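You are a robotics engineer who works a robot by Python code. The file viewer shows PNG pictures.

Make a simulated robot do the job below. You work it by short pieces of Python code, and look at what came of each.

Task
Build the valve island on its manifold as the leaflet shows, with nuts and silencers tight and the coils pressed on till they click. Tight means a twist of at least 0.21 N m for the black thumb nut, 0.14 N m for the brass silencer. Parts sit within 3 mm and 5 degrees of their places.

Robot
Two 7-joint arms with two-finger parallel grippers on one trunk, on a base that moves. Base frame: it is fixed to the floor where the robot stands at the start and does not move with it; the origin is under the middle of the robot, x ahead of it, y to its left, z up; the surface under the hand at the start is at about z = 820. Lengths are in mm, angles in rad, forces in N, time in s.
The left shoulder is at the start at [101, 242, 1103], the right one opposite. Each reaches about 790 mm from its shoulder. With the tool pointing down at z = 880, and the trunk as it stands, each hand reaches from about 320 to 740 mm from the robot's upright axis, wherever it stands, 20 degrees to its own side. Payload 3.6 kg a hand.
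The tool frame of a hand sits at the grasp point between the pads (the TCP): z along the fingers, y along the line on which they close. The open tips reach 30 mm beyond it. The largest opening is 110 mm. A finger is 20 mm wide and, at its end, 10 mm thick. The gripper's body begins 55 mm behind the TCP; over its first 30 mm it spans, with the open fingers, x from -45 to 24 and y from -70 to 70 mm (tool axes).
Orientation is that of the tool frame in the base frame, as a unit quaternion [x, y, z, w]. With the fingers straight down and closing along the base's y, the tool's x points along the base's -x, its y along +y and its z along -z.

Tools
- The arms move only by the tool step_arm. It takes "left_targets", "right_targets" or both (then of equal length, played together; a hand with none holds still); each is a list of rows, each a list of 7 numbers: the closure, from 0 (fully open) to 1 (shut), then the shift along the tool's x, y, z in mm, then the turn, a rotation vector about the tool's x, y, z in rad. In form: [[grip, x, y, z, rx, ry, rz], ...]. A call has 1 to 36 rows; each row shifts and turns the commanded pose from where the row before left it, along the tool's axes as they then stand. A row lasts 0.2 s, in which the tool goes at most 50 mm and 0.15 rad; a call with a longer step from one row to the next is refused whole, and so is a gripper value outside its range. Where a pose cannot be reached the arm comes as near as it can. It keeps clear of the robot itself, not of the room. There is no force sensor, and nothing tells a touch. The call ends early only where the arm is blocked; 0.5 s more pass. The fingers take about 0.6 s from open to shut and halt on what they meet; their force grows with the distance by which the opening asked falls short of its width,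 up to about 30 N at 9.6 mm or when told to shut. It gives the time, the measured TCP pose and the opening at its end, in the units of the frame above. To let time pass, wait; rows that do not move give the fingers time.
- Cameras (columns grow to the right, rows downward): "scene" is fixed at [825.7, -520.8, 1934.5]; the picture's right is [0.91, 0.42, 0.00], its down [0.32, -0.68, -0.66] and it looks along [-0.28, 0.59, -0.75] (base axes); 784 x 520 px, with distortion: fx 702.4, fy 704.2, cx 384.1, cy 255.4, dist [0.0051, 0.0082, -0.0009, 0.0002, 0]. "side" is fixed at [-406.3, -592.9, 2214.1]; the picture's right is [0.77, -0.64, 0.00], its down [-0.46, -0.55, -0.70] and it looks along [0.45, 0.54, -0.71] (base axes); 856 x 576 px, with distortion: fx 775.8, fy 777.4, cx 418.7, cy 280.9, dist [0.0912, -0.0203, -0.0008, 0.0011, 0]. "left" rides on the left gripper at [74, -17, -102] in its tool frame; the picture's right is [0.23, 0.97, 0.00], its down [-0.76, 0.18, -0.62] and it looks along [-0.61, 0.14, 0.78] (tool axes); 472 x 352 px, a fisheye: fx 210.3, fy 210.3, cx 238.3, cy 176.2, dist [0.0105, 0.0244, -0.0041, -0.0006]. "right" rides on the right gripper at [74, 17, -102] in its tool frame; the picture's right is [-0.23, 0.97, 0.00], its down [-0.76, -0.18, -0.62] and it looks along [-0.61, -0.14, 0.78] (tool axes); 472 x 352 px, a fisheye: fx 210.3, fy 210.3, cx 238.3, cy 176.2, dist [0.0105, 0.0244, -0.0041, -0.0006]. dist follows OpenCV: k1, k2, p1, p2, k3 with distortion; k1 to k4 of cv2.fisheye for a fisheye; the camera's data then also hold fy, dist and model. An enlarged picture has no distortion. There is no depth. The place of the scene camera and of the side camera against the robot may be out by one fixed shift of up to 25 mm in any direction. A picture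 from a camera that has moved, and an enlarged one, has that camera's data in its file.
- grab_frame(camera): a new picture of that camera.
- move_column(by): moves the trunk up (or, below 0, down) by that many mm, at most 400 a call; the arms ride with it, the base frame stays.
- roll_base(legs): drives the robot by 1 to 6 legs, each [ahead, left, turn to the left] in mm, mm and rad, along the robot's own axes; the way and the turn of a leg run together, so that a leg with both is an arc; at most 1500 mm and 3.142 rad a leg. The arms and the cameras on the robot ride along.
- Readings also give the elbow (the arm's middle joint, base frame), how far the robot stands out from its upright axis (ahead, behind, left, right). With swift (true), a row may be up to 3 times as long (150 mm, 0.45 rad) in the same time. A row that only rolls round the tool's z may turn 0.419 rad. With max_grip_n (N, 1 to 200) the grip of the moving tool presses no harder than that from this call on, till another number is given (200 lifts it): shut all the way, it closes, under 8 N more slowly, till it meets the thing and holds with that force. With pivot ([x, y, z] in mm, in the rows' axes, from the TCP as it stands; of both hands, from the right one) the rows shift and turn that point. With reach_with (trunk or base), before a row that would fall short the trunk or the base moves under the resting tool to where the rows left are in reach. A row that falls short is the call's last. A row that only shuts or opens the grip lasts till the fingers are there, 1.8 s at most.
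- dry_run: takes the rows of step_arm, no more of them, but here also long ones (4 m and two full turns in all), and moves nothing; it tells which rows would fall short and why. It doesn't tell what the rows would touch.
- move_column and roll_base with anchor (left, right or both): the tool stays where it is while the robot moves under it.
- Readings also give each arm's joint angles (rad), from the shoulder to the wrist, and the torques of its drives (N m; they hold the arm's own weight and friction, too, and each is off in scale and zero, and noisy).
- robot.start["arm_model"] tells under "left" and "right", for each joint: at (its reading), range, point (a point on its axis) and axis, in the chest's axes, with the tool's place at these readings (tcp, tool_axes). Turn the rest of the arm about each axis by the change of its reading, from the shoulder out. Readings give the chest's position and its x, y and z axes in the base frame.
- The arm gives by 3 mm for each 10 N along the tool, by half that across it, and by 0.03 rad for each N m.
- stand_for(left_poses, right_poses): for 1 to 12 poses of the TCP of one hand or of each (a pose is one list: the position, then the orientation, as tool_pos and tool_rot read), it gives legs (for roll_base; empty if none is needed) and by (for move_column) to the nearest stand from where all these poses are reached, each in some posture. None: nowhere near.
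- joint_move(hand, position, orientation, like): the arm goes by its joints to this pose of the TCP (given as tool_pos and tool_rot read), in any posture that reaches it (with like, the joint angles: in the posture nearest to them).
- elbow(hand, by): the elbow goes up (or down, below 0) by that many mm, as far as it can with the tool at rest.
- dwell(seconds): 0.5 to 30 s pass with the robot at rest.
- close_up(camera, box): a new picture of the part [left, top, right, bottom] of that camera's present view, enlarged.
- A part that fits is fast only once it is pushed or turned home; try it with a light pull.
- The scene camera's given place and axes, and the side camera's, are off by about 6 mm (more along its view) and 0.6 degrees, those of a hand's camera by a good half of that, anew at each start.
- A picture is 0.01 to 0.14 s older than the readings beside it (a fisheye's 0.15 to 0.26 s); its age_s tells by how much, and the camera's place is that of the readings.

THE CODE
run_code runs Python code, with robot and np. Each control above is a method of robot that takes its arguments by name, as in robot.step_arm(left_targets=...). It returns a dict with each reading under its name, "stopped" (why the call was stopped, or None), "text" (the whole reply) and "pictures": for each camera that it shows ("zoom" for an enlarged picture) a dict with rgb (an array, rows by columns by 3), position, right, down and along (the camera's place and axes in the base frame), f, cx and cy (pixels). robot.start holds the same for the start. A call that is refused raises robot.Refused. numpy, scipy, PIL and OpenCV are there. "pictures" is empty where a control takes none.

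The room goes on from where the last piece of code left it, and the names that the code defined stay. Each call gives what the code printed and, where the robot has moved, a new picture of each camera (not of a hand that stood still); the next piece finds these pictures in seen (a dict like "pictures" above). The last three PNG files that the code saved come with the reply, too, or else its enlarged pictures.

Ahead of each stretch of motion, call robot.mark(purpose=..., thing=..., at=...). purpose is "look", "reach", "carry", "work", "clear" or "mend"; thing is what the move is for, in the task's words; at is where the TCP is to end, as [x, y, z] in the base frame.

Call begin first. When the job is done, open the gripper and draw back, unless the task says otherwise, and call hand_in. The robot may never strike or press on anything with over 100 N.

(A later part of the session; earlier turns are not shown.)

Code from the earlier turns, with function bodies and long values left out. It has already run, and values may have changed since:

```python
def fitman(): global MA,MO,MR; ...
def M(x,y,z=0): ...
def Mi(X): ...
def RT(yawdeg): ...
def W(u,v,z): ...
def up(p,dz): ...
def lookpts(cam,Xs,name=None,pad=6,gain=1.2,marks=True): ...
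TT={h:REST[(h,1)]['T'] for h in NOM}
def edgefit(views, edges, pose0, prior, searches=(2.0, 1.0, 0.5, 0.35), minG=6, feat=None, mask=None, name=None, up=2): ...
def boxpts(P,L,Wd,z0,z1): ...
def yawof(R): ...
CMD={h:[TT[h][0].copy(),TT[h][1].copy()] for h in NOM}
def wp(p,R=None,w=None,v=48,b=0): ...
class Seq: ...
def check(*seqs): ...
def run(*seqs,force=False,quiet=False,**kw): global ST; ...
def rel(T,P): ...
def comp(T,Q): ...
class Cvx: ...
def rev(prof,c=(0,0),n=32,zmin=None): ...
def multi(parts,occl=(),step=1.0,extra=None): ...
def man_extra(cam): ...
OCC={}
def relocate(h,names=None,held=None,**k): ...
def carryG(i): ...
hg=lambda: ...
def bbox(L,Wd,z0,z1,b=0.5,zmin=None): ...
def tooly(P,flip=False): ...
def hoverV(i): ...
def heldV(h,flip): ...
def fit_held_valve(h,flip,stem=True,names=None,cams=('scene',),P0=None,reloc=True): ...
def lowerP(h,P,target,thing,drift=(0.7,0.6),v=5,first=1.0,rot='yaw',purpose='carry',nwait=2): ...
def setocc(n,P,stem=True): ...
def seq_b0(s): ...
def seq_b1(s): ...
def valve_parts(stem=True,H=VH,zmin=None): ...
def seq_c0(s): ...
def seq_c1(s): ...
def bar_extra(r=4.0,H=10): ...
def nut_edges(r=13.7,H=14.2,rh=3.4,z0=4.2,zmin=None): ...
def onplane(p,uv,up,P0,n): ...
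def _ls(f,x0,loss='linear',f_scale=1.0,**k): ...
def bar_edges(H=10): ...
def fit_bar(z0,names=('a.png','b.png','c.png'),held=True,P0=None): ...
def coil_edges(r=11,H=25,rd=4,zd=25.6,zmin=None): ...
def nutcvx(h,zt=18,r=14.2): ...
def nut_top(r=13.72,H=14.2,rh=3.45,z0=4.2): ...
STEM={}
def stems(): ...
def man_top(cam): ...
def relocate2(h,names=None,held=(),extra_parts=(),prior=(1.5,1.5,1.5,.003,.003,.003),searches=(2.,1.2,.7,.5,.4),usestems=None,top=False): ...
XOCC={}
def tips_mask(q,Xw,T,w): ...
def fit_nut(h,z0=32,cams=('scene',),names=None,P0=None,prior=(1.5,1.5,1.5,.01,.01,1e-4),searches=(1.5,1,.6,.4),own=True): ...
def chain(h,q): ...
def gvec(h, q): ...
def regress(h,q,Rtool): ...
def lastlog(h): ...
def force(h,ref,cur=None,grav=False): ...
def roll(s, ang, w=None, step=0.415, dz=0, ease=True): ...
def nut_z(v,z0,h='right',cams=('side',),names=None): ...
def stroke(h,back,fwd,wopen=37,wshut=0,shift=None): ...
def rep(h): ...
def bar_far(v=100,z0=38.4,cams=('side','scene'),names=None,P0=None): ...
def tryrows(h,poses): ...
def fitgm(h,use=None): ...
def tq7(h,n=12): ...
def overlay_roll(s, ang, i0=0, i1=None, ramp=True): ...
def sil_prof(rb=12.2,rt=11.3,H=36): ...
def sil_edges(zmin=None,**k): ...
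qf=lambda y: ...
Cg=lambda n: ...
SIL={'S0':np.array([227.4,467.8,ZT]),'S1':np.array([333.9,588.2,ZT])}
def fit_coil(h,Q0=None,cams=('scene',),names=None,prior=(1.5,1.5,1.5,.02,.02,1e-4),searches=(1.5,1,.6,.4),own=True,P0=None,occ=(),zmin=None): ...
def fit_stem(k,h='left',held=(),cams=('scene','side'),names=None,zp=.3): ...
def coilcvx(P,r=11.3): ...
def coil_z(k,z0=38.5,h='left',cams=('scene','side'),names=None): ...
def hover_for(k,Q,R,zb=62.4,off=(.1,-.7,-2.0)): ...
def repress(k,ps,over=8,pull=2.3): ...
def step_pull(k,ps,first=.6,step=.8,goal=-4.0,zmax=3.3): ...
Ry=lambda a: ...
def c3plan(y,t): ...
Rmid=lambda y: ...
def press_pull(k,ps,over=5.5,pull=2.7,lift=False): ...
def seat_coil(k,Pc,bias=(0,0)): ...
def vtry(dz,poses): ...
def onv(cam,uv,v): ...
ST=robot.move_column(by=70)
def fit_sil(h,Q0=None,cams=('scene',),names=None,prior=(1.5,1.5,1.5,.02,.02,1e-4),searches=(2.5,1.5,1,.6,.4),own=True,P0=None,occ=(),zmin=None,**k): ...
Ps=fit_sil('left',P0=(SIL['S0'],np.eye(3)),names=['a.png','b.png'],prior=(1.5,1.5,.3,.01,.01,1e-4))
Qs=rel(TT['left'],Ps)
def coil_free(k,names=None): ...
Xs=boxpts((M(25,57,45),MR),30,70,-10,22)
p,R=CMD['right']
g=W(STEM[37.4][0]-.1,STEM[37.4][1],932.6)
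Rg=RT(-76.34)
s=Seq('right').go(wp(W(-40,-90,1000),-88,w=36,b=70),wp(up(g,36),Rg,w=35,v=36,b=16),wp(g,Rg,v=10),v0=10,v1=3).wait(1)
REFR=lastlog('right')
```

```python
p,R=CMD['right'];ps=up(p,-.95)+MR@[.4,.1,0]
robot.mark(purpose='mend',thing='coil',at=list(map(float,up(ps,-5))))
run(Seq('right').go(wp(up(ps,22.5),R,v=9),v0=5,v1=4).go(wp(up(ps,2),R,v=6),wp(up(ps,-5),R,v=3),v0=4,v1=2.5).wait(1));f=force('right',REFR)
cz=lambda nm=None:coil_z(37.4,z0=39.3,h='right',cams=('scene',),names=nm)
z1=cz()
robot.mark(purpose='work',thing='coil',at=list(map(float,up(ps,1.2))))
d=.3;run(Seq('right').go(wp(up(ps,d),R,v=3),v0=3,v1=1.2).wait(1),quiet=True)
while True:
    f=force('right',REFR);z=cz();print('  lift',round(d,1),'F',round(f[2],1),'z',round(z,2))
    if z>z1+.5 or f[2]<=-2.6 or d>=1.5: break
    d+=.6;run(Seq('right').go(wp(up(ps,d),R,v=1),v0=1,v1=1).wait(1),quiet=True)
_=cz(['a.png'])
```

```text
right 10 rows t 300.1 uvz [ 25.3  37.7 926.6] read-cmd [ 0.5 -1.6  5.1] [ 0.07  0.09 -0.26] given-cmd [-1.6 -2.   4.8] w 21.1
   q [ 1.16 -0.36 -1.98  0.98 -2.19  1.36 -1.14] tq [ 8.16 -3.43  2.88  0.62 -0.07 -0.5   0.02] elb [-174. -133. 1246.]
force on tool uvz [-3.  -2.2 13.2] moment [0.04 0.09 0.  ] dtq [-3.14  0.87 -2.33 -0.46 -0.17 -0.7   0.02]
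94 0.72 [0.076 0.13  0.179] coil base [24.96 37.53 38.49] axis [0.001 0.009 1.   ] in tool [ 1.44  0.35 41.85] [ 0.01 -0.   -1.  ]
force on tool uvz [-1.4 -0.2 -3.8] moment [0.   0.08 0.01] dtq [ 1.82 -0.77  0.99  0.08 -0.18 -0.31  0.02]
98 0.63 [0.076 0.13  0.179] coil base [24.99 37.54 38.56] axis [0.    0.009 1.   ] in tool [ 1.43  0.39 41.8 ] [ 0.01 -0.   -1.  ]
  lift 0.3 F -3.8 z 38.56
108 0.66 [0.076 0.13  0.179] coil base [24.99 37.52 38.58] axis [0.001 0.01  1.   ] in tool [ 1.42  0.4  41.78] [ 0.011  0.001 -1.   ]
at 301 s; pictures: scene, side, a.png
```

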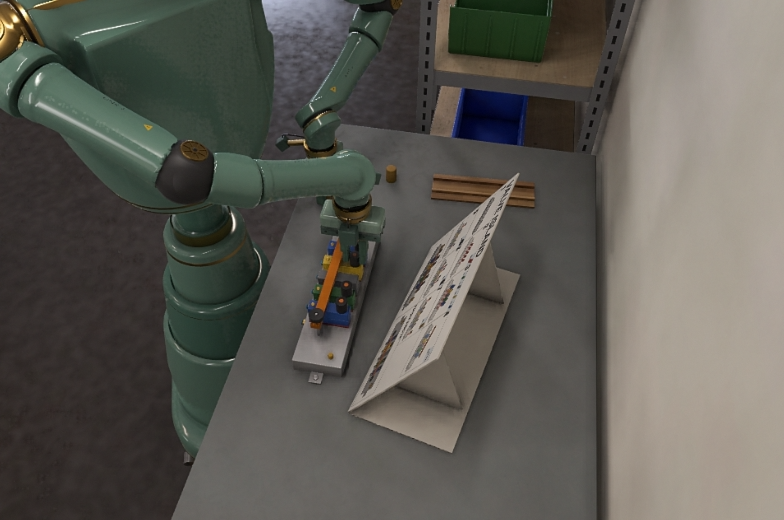

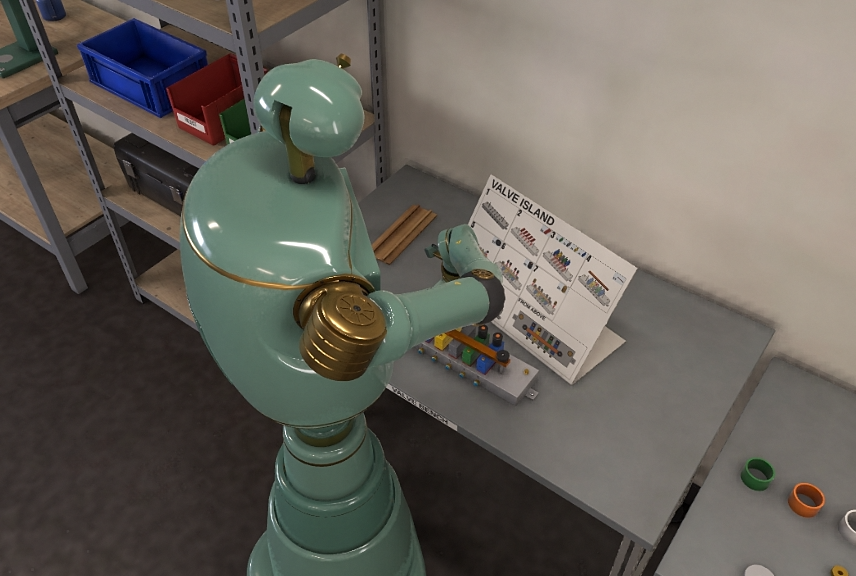

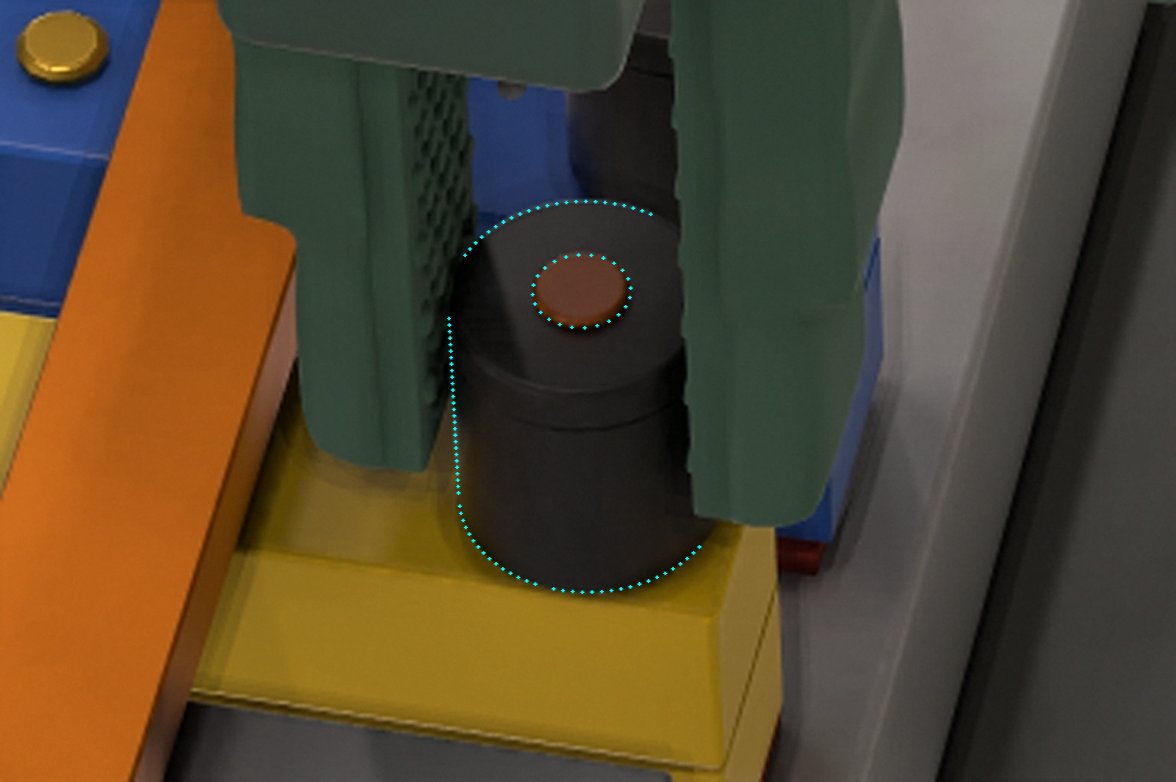

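```python
p,R=CMD['right']
robot.mark(purpose='clear',thing='coil',at=list(map(float,up(p,-1.3))))
run(Seq('right').go(wp(up(p,-1.3),R,v=1.4),v0=1.4,v1=1.4).wait(1).grip(31),quiet=True)
z=cz(['a.png'])
p,R=CMD['right'];pk=W(-175,-320,1010)
sr=Seq('right').go(wp(up(p,36),R,v=22,b=14),wp(W(-30,-80,990),-88,w=44,b=60),wp(pk,-105,v=46),v0=7,v1=10)
pl,Rl=CMD['left'];Rn=RT(40);hv=M(22,156,13.3)-Rn@np.array([-.6,.2,33.6])-MR@np.array([0,-1.2,-1.5]);print(Mi(hv))
sl=Seq('left').wait(2).go(wp(up(pl,50),2,v=26,b=24),wp(W(0,205,910),28,v=30,b=22),wp(up(hv,9),Rn,v=16,b=7),wp(hv,Rn,v=5),v0=6,v1=3).wait(2)
print(len(sl.L),len(sr.L),check(sl,sr))
for a in sl.L: print((Mi(a[1])+[0,0,MO[2]]).round(0),end=' ')
```

```text
164 0.7 [0.072 0.129 0.177] coil base [25.1  37.52 38.59] axis [-0.005  0.011  1.   ] in tool [ 1.36  0.9  40.12] [ 0.012 -0.007 -1.   ]
[ 21.55106677 156.75451267  48.4       ]
16 13 (16, 'every row is in reach')
[-97. 269. 854.] [-97. 269. 854.] [-97. 269. 866.] [-96. 268. 889.] [-81. 258. 905.] [-57. 243. 907.] [-34. 227. 908.] [-11. 212. 909.] [  1. 199. 910.] [  9. 186. 909.] [ 15. 172. 909.] [ 20. 160. 908.] [ 21. 157. 904.] [ 22. 157. 900.] [ 22. 157. 900.] [ 22. 157. 900.]
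at 302 s; pictures: scene, right, side, a.png
```

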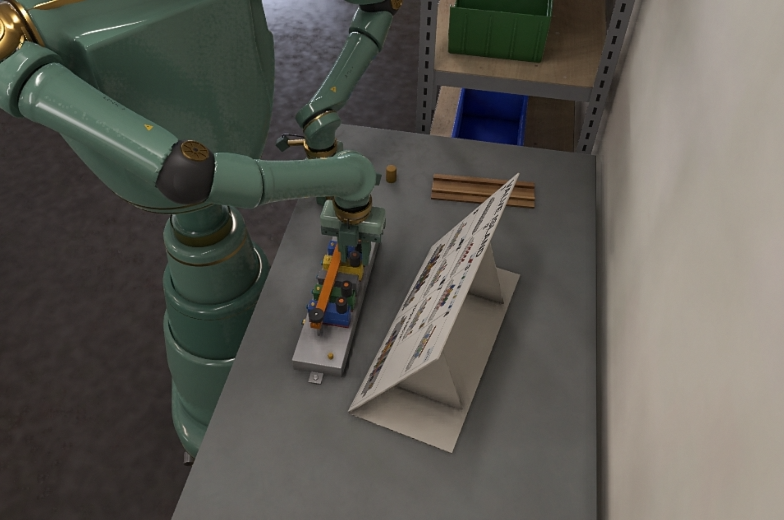

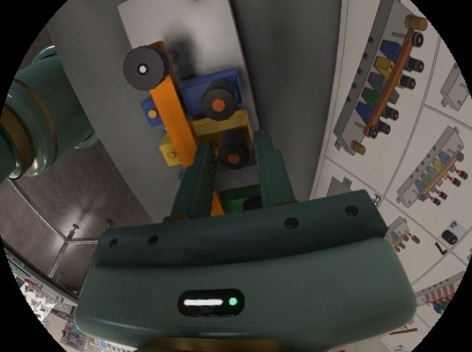

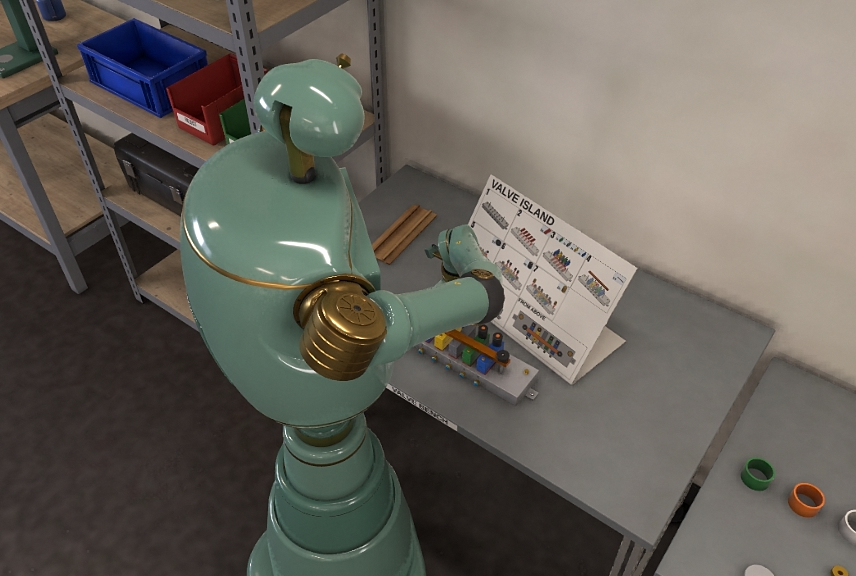

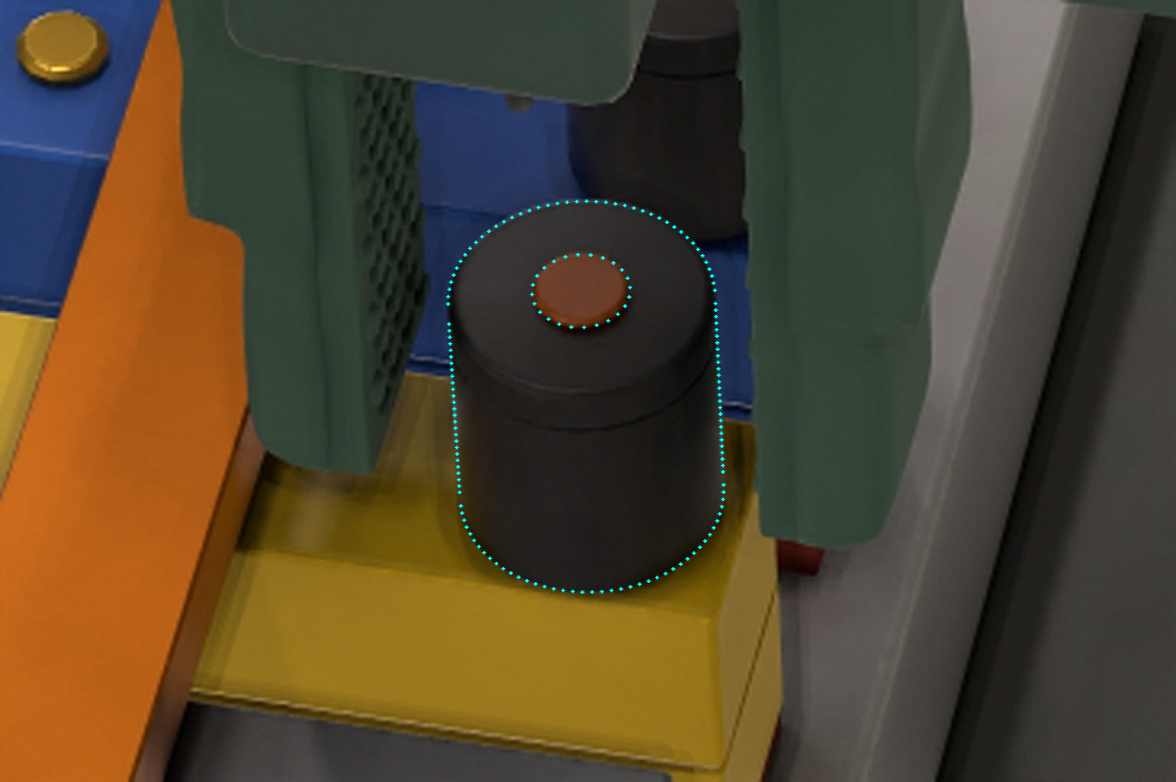

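```python
robot.mark(purpose='carry',thing='brass silencer',at=list(map(float,hv)))
run(sl,sr);REF=lastlog('left')
Ps=fit_sil('left',Qs,cams=('scene','side'),own=False,names=['a.png','b.png'],occ=list(XOCC.values())+[OCC['bar']],prior=(1.5,1.5,1.5,.01,.01,1e-4))
q=lookpts('left',boxpts((M(22,156,0),MR),40,40,0,52),'c.png',pad=2,gain=1.6,marks=False)
for k in STEM: coil_free(k)
print(ST["left joints allow a turn about the tool's z of"] if "left joints allow a turn about the tool's z of" in ST else None)
```

```text
left 16 rows t 305.5 uvz [ 21.6 156.8 899.7] read-cmd [ 0.6 -1.7 -1. ] [ 0.11  0.04 -0.01] given-cmd [ 2.3 -0.6 -2.9] w 23.5
   q [ 0.13  0.83 -0.85  2.04  1.13 -1.73  2.58] tq [ 5.09  6.27  4.32  4.98  0.01  0.04 -0.02] elb [  11.  438. 1149.]
right 16 rows t 305.5 uvz [-175. -320. 1010.] read-cmd [-3.6 -1.8 -1.3] [0.11 0.23 0.05] given-cmd [-2.8 -2.3 -1. ] w 44.2
   q [ 1.46  0.88 -1.96  1.87 -2.2   1.33 -1.05] tq [12.32  0.82  6.63  0.83 -0.06  0.01  0.  ] elb [-424. -396. 1331.]
104 0.74 [0.036 0.055 0.037] sil base [ 22.38 155.81  13.73] axis [-0.006 -0.018  1.   ] in tool [-0.23  0.54 33.01] [ 0.014 -0.012 -1.   ]
coil 76.6 296 0.78 base [25.47 76.54 38.74] mid-stem [ 0.2  -0.18] axis [-0.006  0.023  1.   ]
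coil 37.4 324 0.78 base [24.94 37.38 38.66] mid-stem [ 0.06 -0.09] axis [0.006 0.011 1.   ]
coil -38.7 306 0.75 base [ 25.88 -37.21  38.69] mid-stem [-0.02 -0.03] axis [0.003 0.01  1.   ]
coil -75.4 317 0.74 base [ 25.64 -75.23  38.81] mid-stem [-0.04  0.05] axis [-0.001  0.01   1.   ]
[5.76, -1.047]
at 305 s; pictures: scene, right, left, side, a.png, b.png, c.png
```

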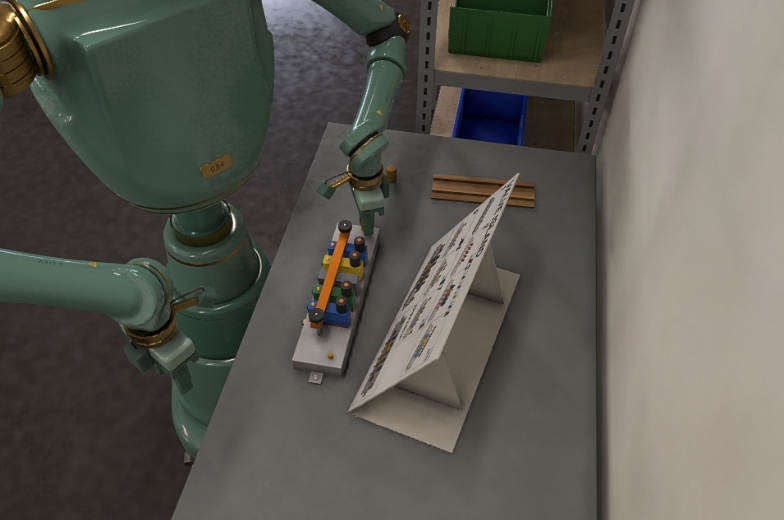

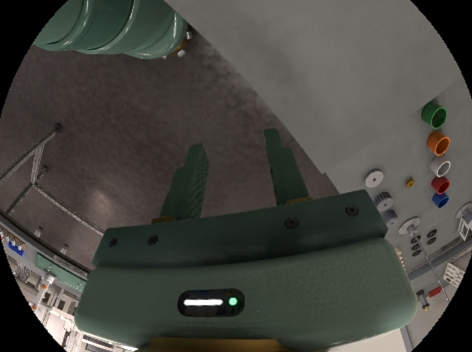

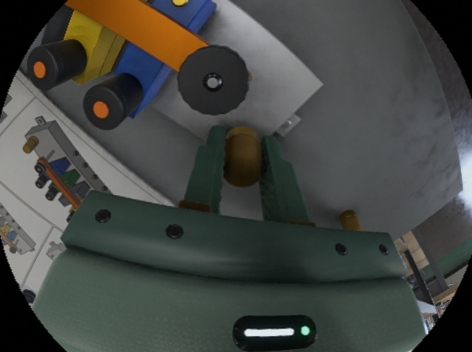

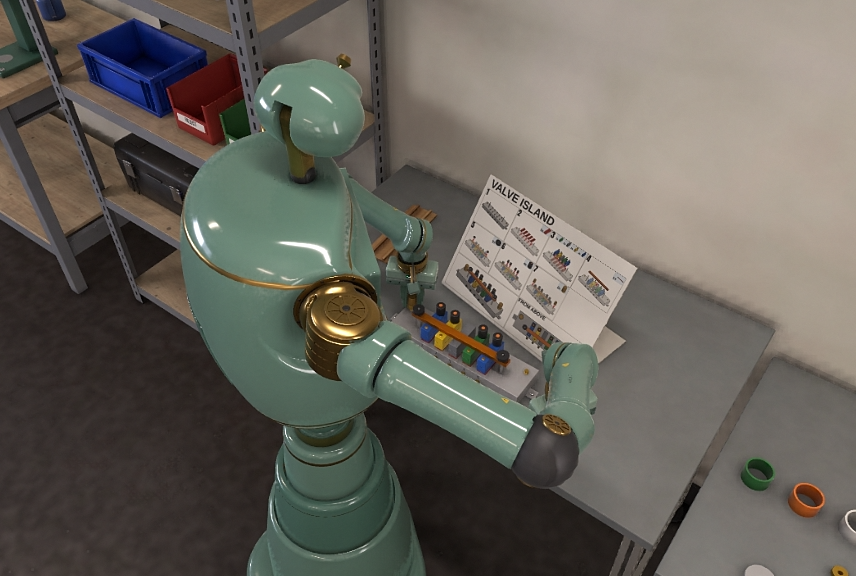

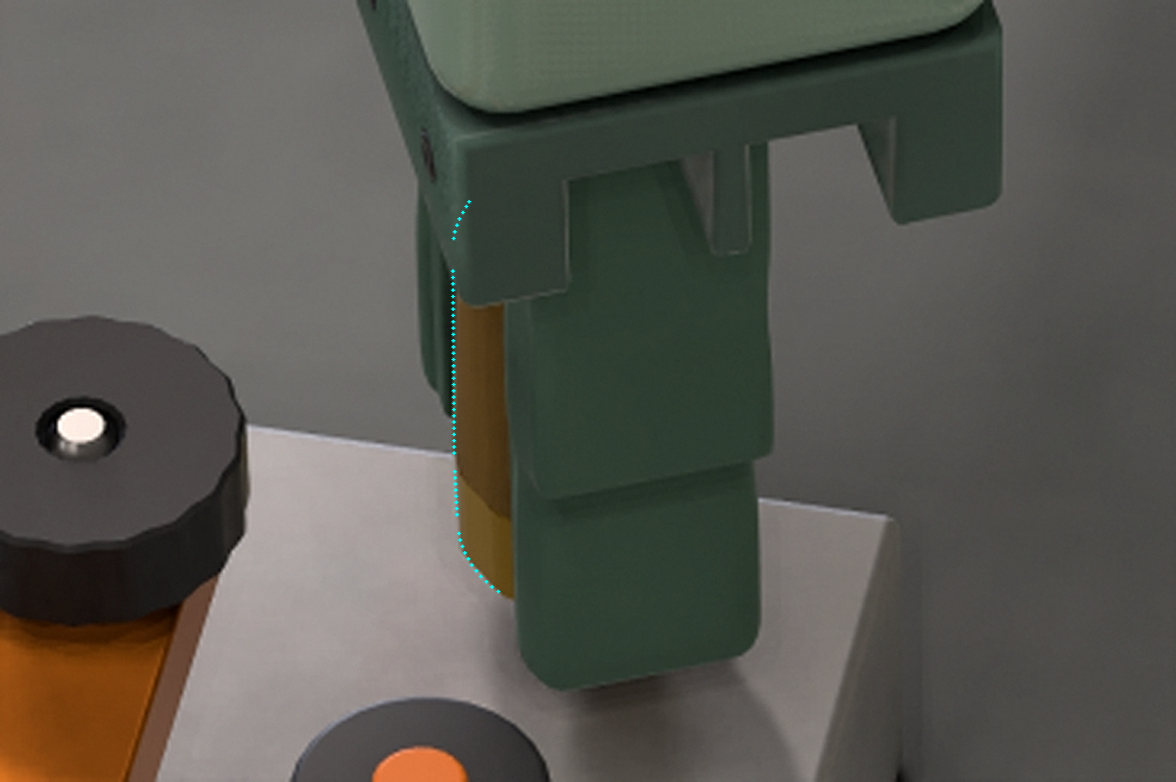

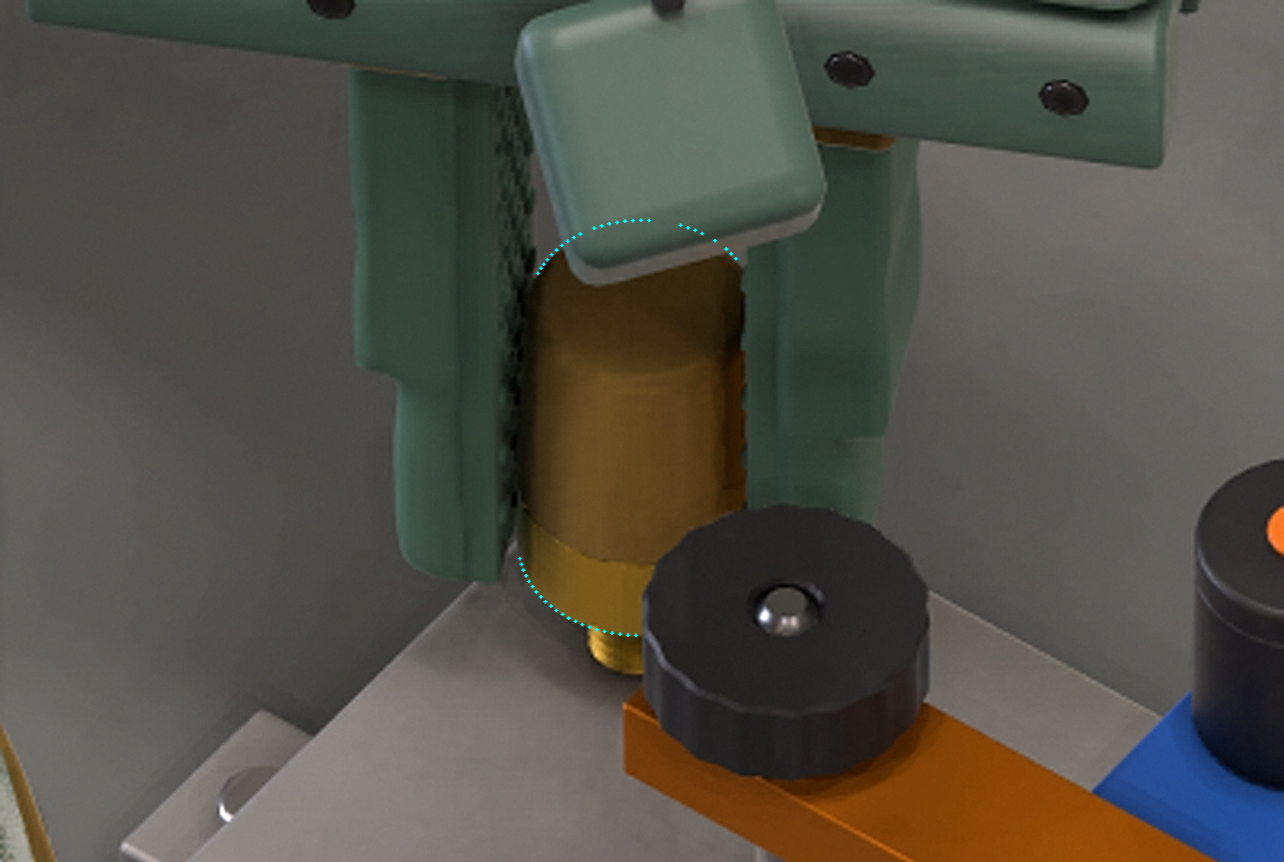

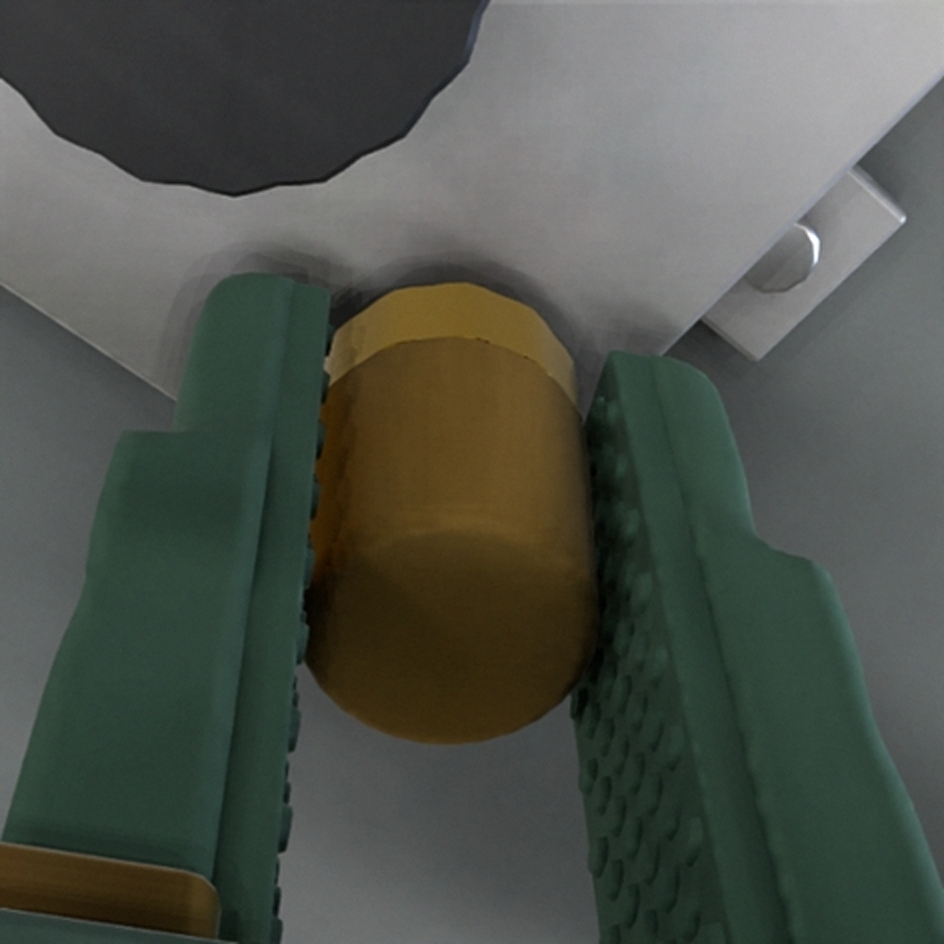

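```python
def sil_z(v,z0,cams=('scene','side'),names=None,own=False):
    return Mi(fit_sil('left',P0=(M(22,v,z0),np.eye(3)),cams=cams,own=own,names=names,occ=list(XOCC.values())+[OCC['bar']],prior=(.15,.15,3,.003,.003,1e-4),searches=(2,1,.6,.4))[0])[2]
p,R=CMD['left'];p1=p+MR@[-.3,.1,0]
robot.mark(purpose='carry',thing='brass silencer',at=list(map(float,up(p1,-12))))
run(Seq('left').go(wp(up(p1,-2),R,v=3,b=1),wp(up(p1,-9),R,v=3.5),v0=3,v1=2.5));f=force('left',REF)
if f[2]<4:
    run(Seq('left').go(wp(up(p1,-12.5),R,v=2),v0=2,v1=2).wait(1));f=force('left',REF)
z=sil_z(156,4,names=['a.png','b.png'])
```

```text
left 3 rows t 306.4 uvz [ 21.3 156.9 890.7] read-cmd [-0.7 -2.6  0.1] [ 0.25 -0.03 -0.01] given-cmd [ 2.1 -0.8 -1.2] w 23.5
   q [ 0.12  0.82 -0.86  2.02  1.1  -1.71  2.56] tq [ 4.23  5.5   3.73  4.8   0.12  0.22 -0.07] elb [   8.  438. 1145.]
force on tool uvz [1.  1.  2.8] moment [0.02 0.06 0.05] dtq [-0.86 -0.77 -0.59 -0.18  0.11  0.18 -0.05]
left 3 rows t 307.0 uvz [ 21.3 156.9 887.2] read-cmd [ 0.8 -1.9  2.6] [ 0.15 -0.07 -0.01] given-cmd [ 1.7 -0.3  2.6] w 23.5
   q [ 0.12  0.82 -0.86  2.01  1.1  -1.7   2.56] tq [3.66 4.84 2.64 4.02 0.25 0.38 0.06] elb [   8.  438. 1145.]
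force on tool uvz [1.9 2.4 7.2] moment [-0.14  0.12 -0.06] dtq [-1.43 -1.43 -1.68 -0.96  0.24  0.34  0.08]
98 0.68 [0.03  0.041 0.038] sil base [ 22.12 156.04   4.23] axis [-0.011 -0.009  1.   ] in tool [-0.29  0.63 34.27] [ 0.011 -0.003 -1.   ]
at 307 s; pictures: scene, left, side, a.png, b.png
```

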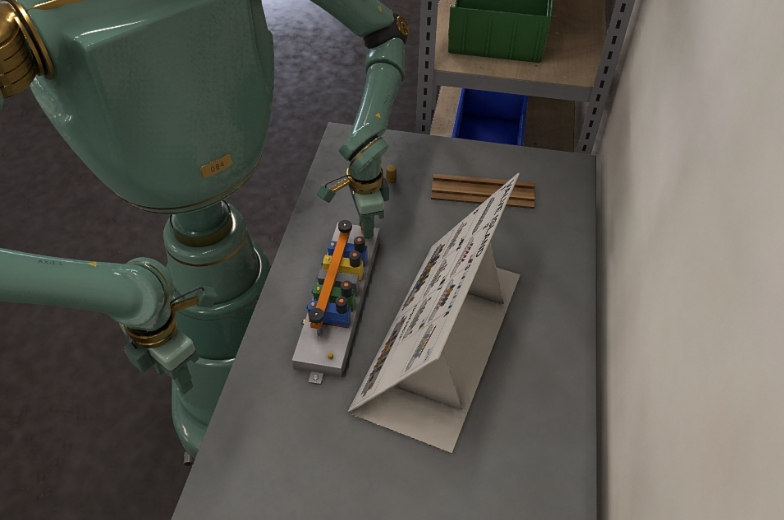

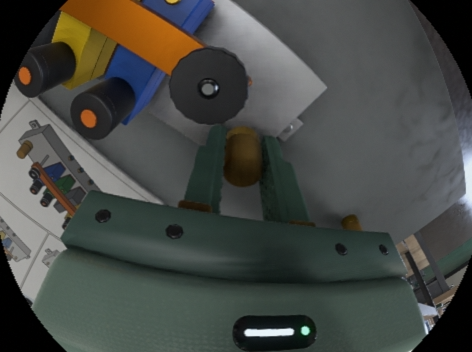

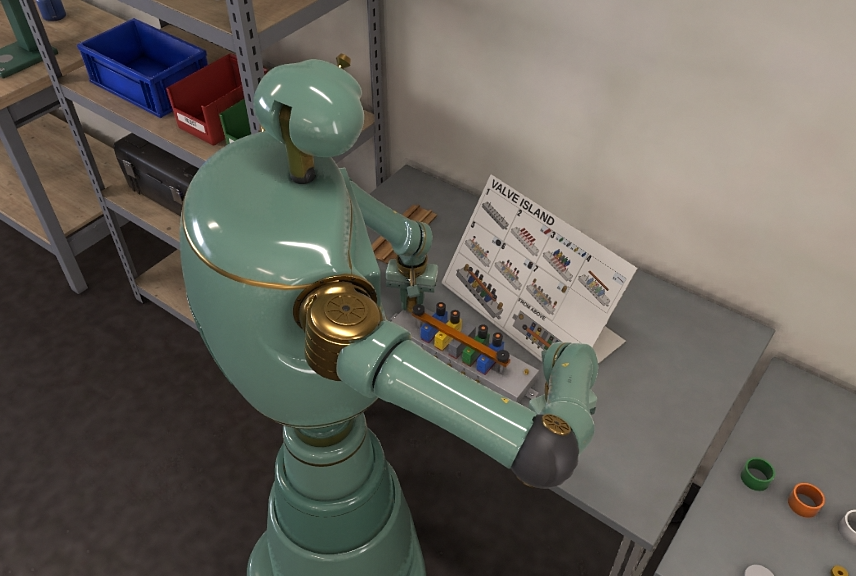

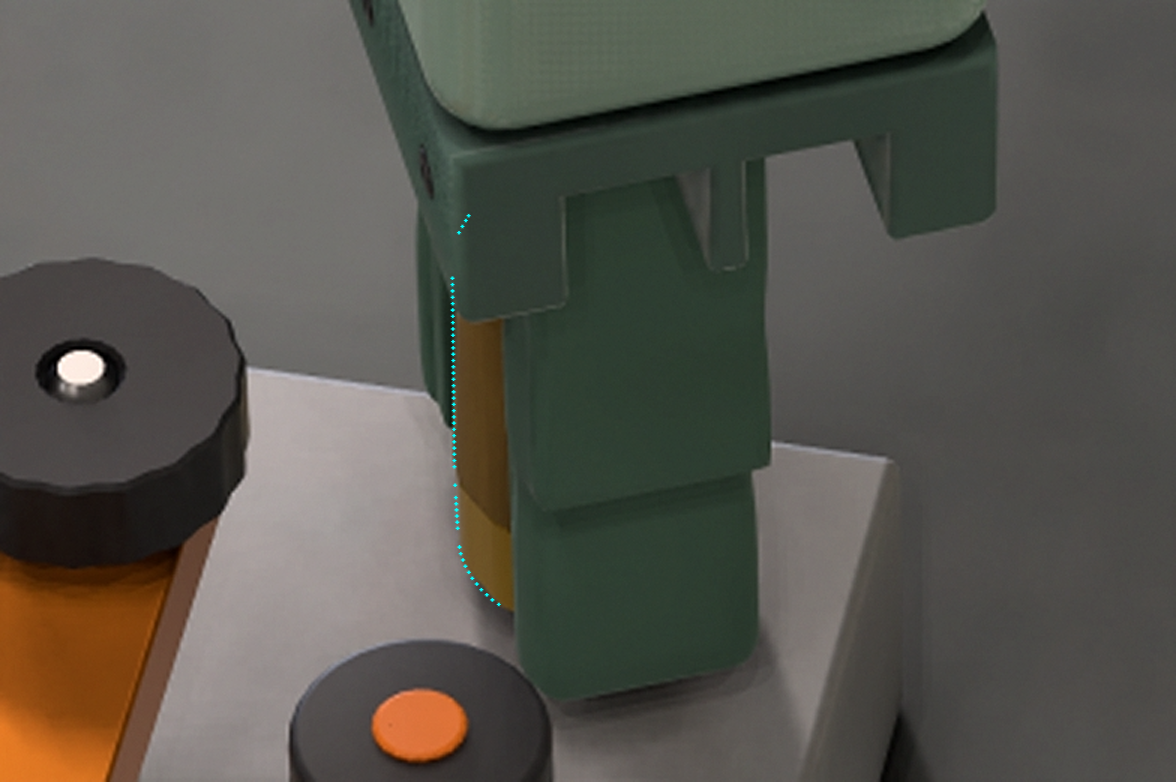

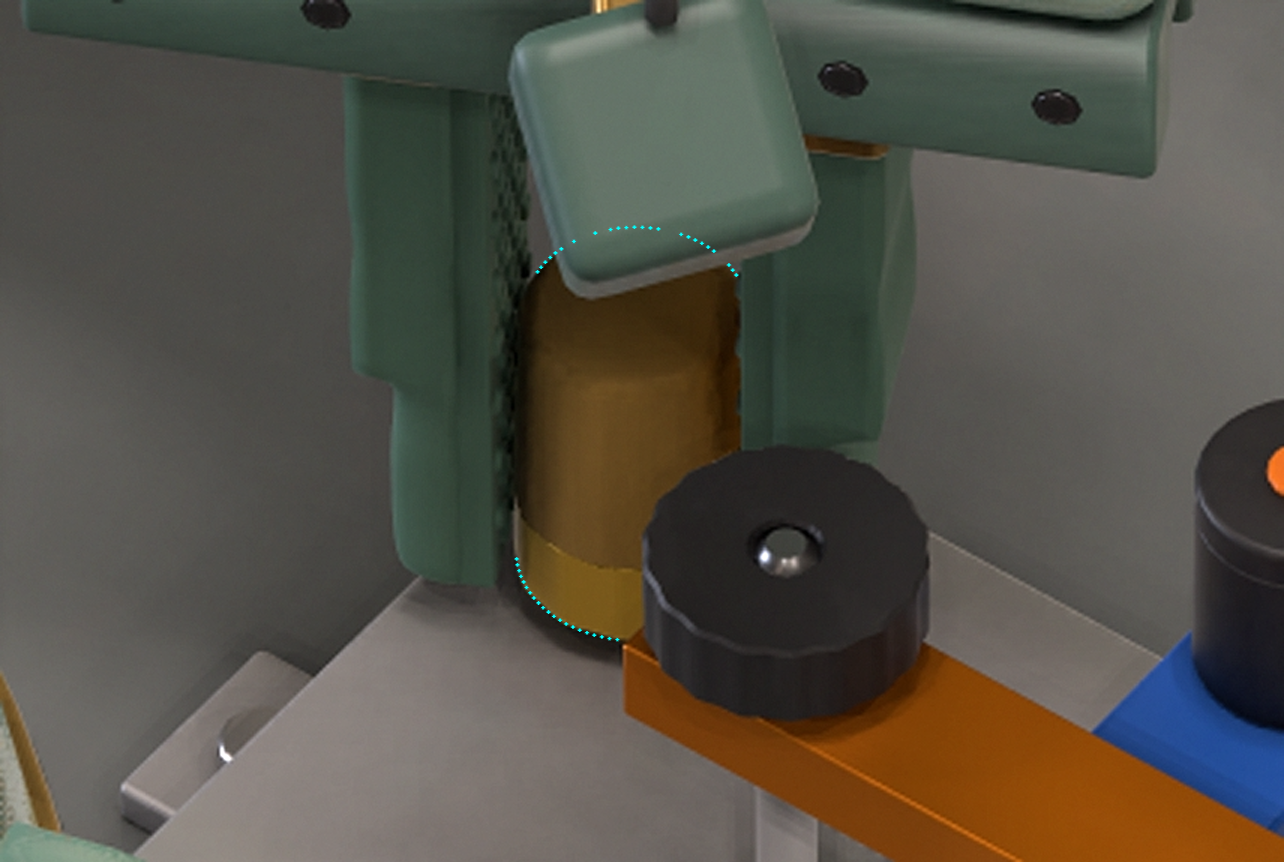

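```python
robot.mark(purpose='work',thing='brass silencer',at=list(map(float,CMD['left'][0])))
run(roll(Seq('left'),5.4));TURN=5.4;print(ST["left joints allow a turn about the tool's z of"])
z=sil_z(156,3.3,names=['a.png','b.png'])
for a in(5.9,5.7,5.5):
    s=stroke('left',a,a,wopen=32,wshut=18,shift=MR@[0,0,.3]);n,txt=check(s);print(a,n,txt)
    if txt.startswith('every'): break
```

```text
left 14 rows t 310.2 uvz [ 21.3 156.9 887.2] read-cmd [ 1.3 -0.5  0.5] [-0.24 -0.08  0.29] given-cmd [ 1.6 -0.2  0.5] w 23.5
   q [ 0.75  0.96 -1.66  2.01  1.1  -1.34 -2.61] tq [ 5.52  3.68  2.81  3.93  0.32  0.29 -0.09] elb [  95.  398. 1216.]
[0.524, -6.283]
80 0.81 [0.045 0.055 0.043] sil base [ 22.14 156.09   2.28] axis [-0.002 -0.006  1.   ] in tool [ 0.03  0.46 34.13] [ 0.009 -0.001 -1.   ]
5.9 32 every row is in reach
at 310 s; pictures: scene, left, side, a.png, b.png
```

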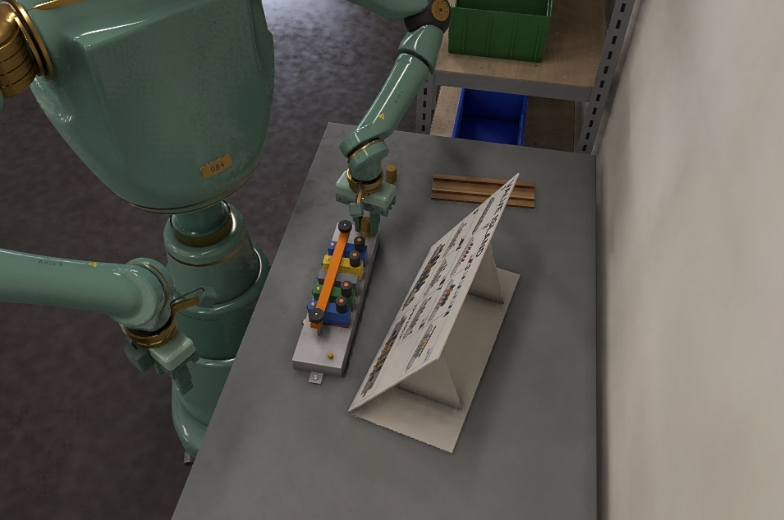

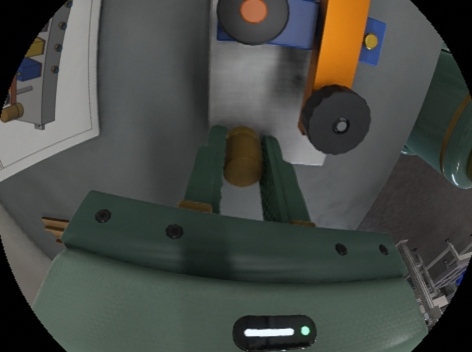

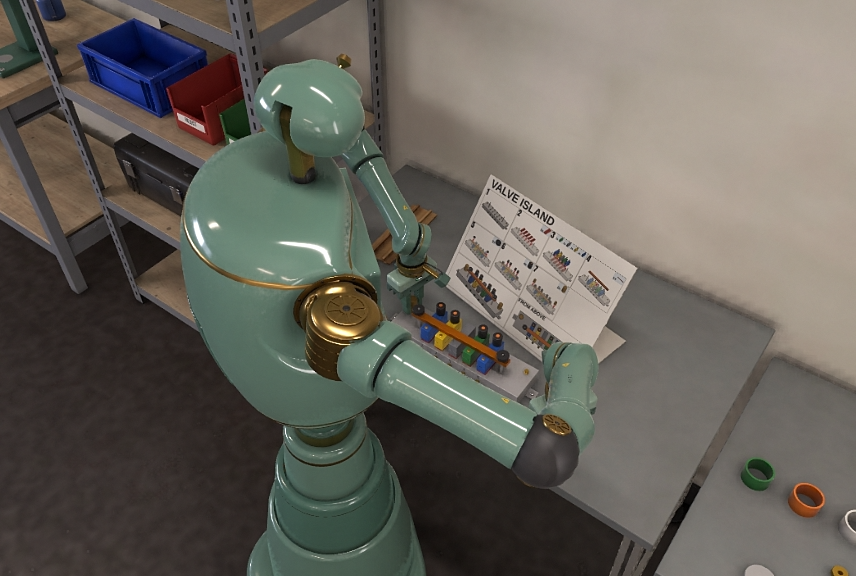

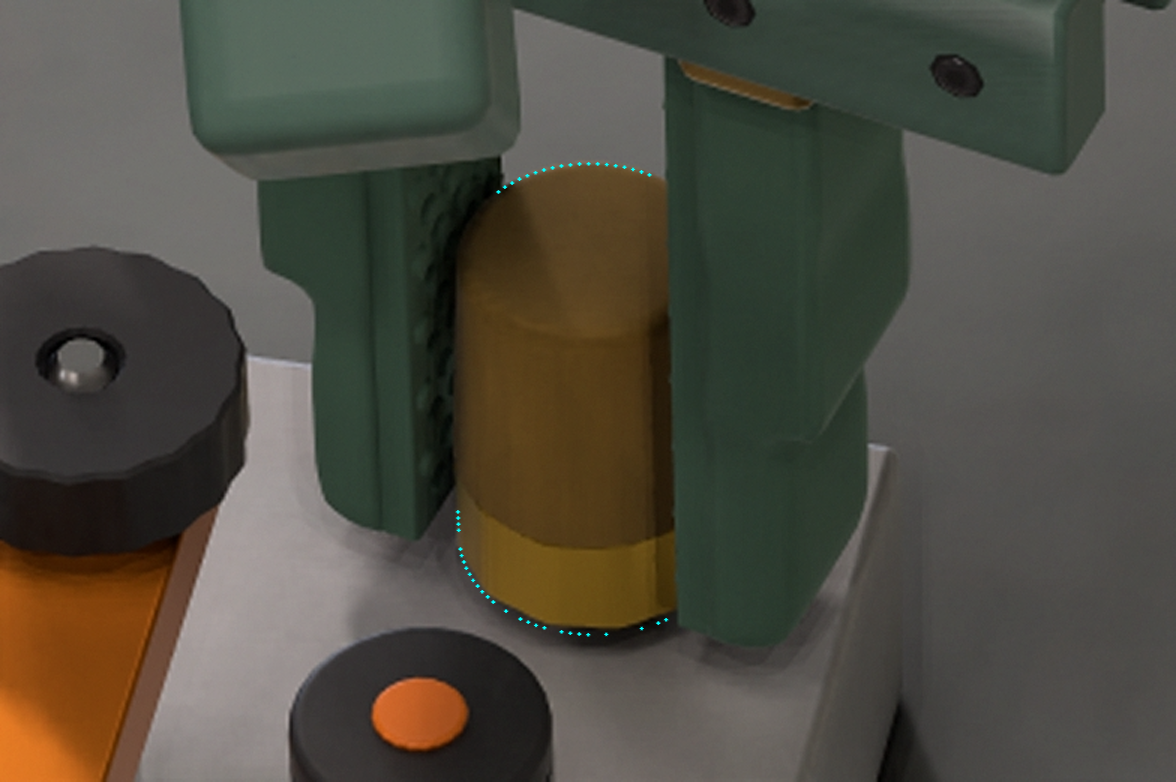

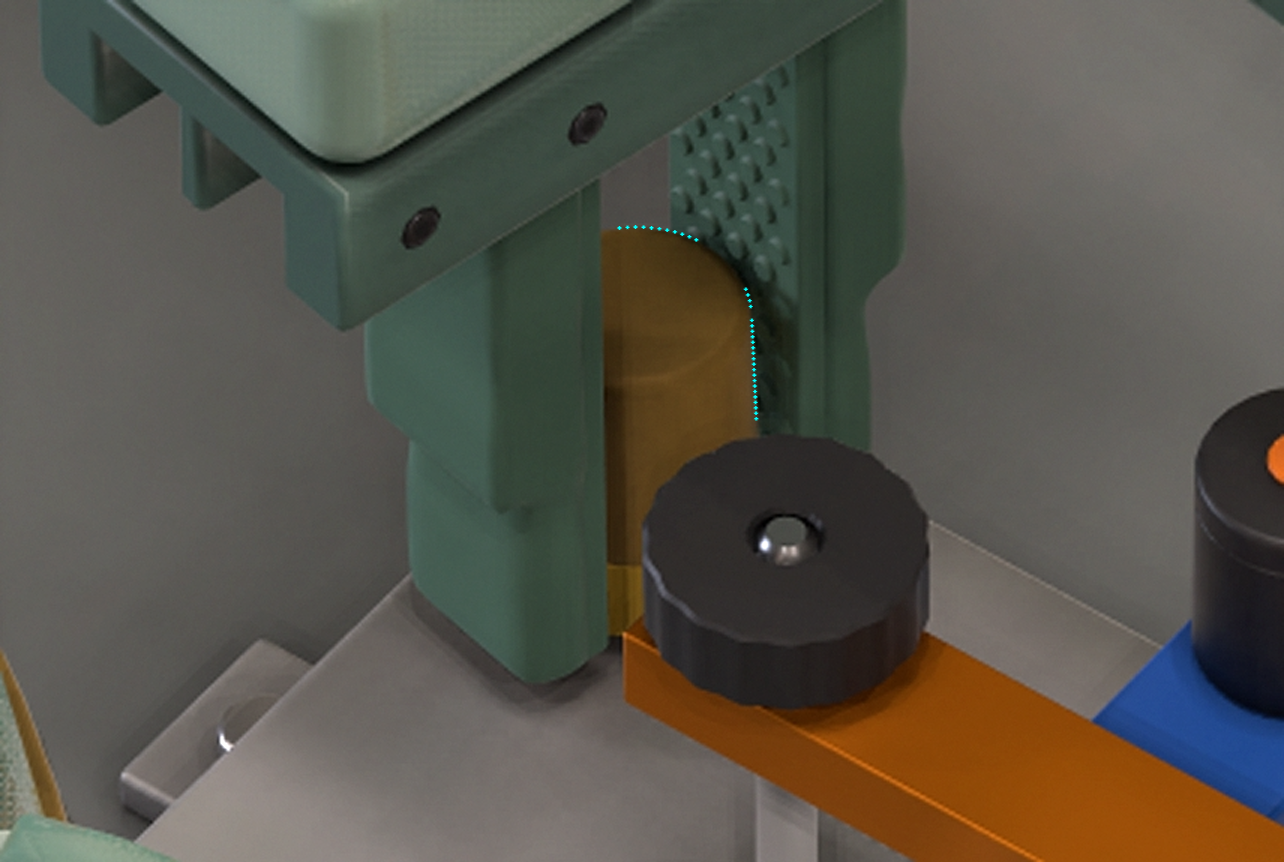

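```python
robot.mark(purpose='work',thing='brass silencer',at=list(map(float,s.p)))
run(s);TURN+=5.9
z=sil_z(156,1.2,names=['a.png','b.png'])
```

```text
left 32 rows t 317.9 uvz [ 21.3 156.9 887.5] read-cmd [ 1.  -2.3 -1.9] [-0.08 -0.08 -0.12] given-cmd [ 1.4  0.7 -4. ] w 23.5
   q [ 0.75  0.95 -1.66  2.    1.1  -1.34 -2.62] tq [ 7.29  3.79  4.42  4.74  0.49  0.28 -0.06] elb [  95.  397. 1220.]
117 0.81 [0.037 0.047 0.031] sil base [ 22.44 156.13   0.92] axis [-0.014 -0.009  1.   ] in tool [-0.82 -0.1  32.66] [ 0.013  0.01  -1.   ]
at 318 s; pictures: scene, left, side, a.png, b.png
```

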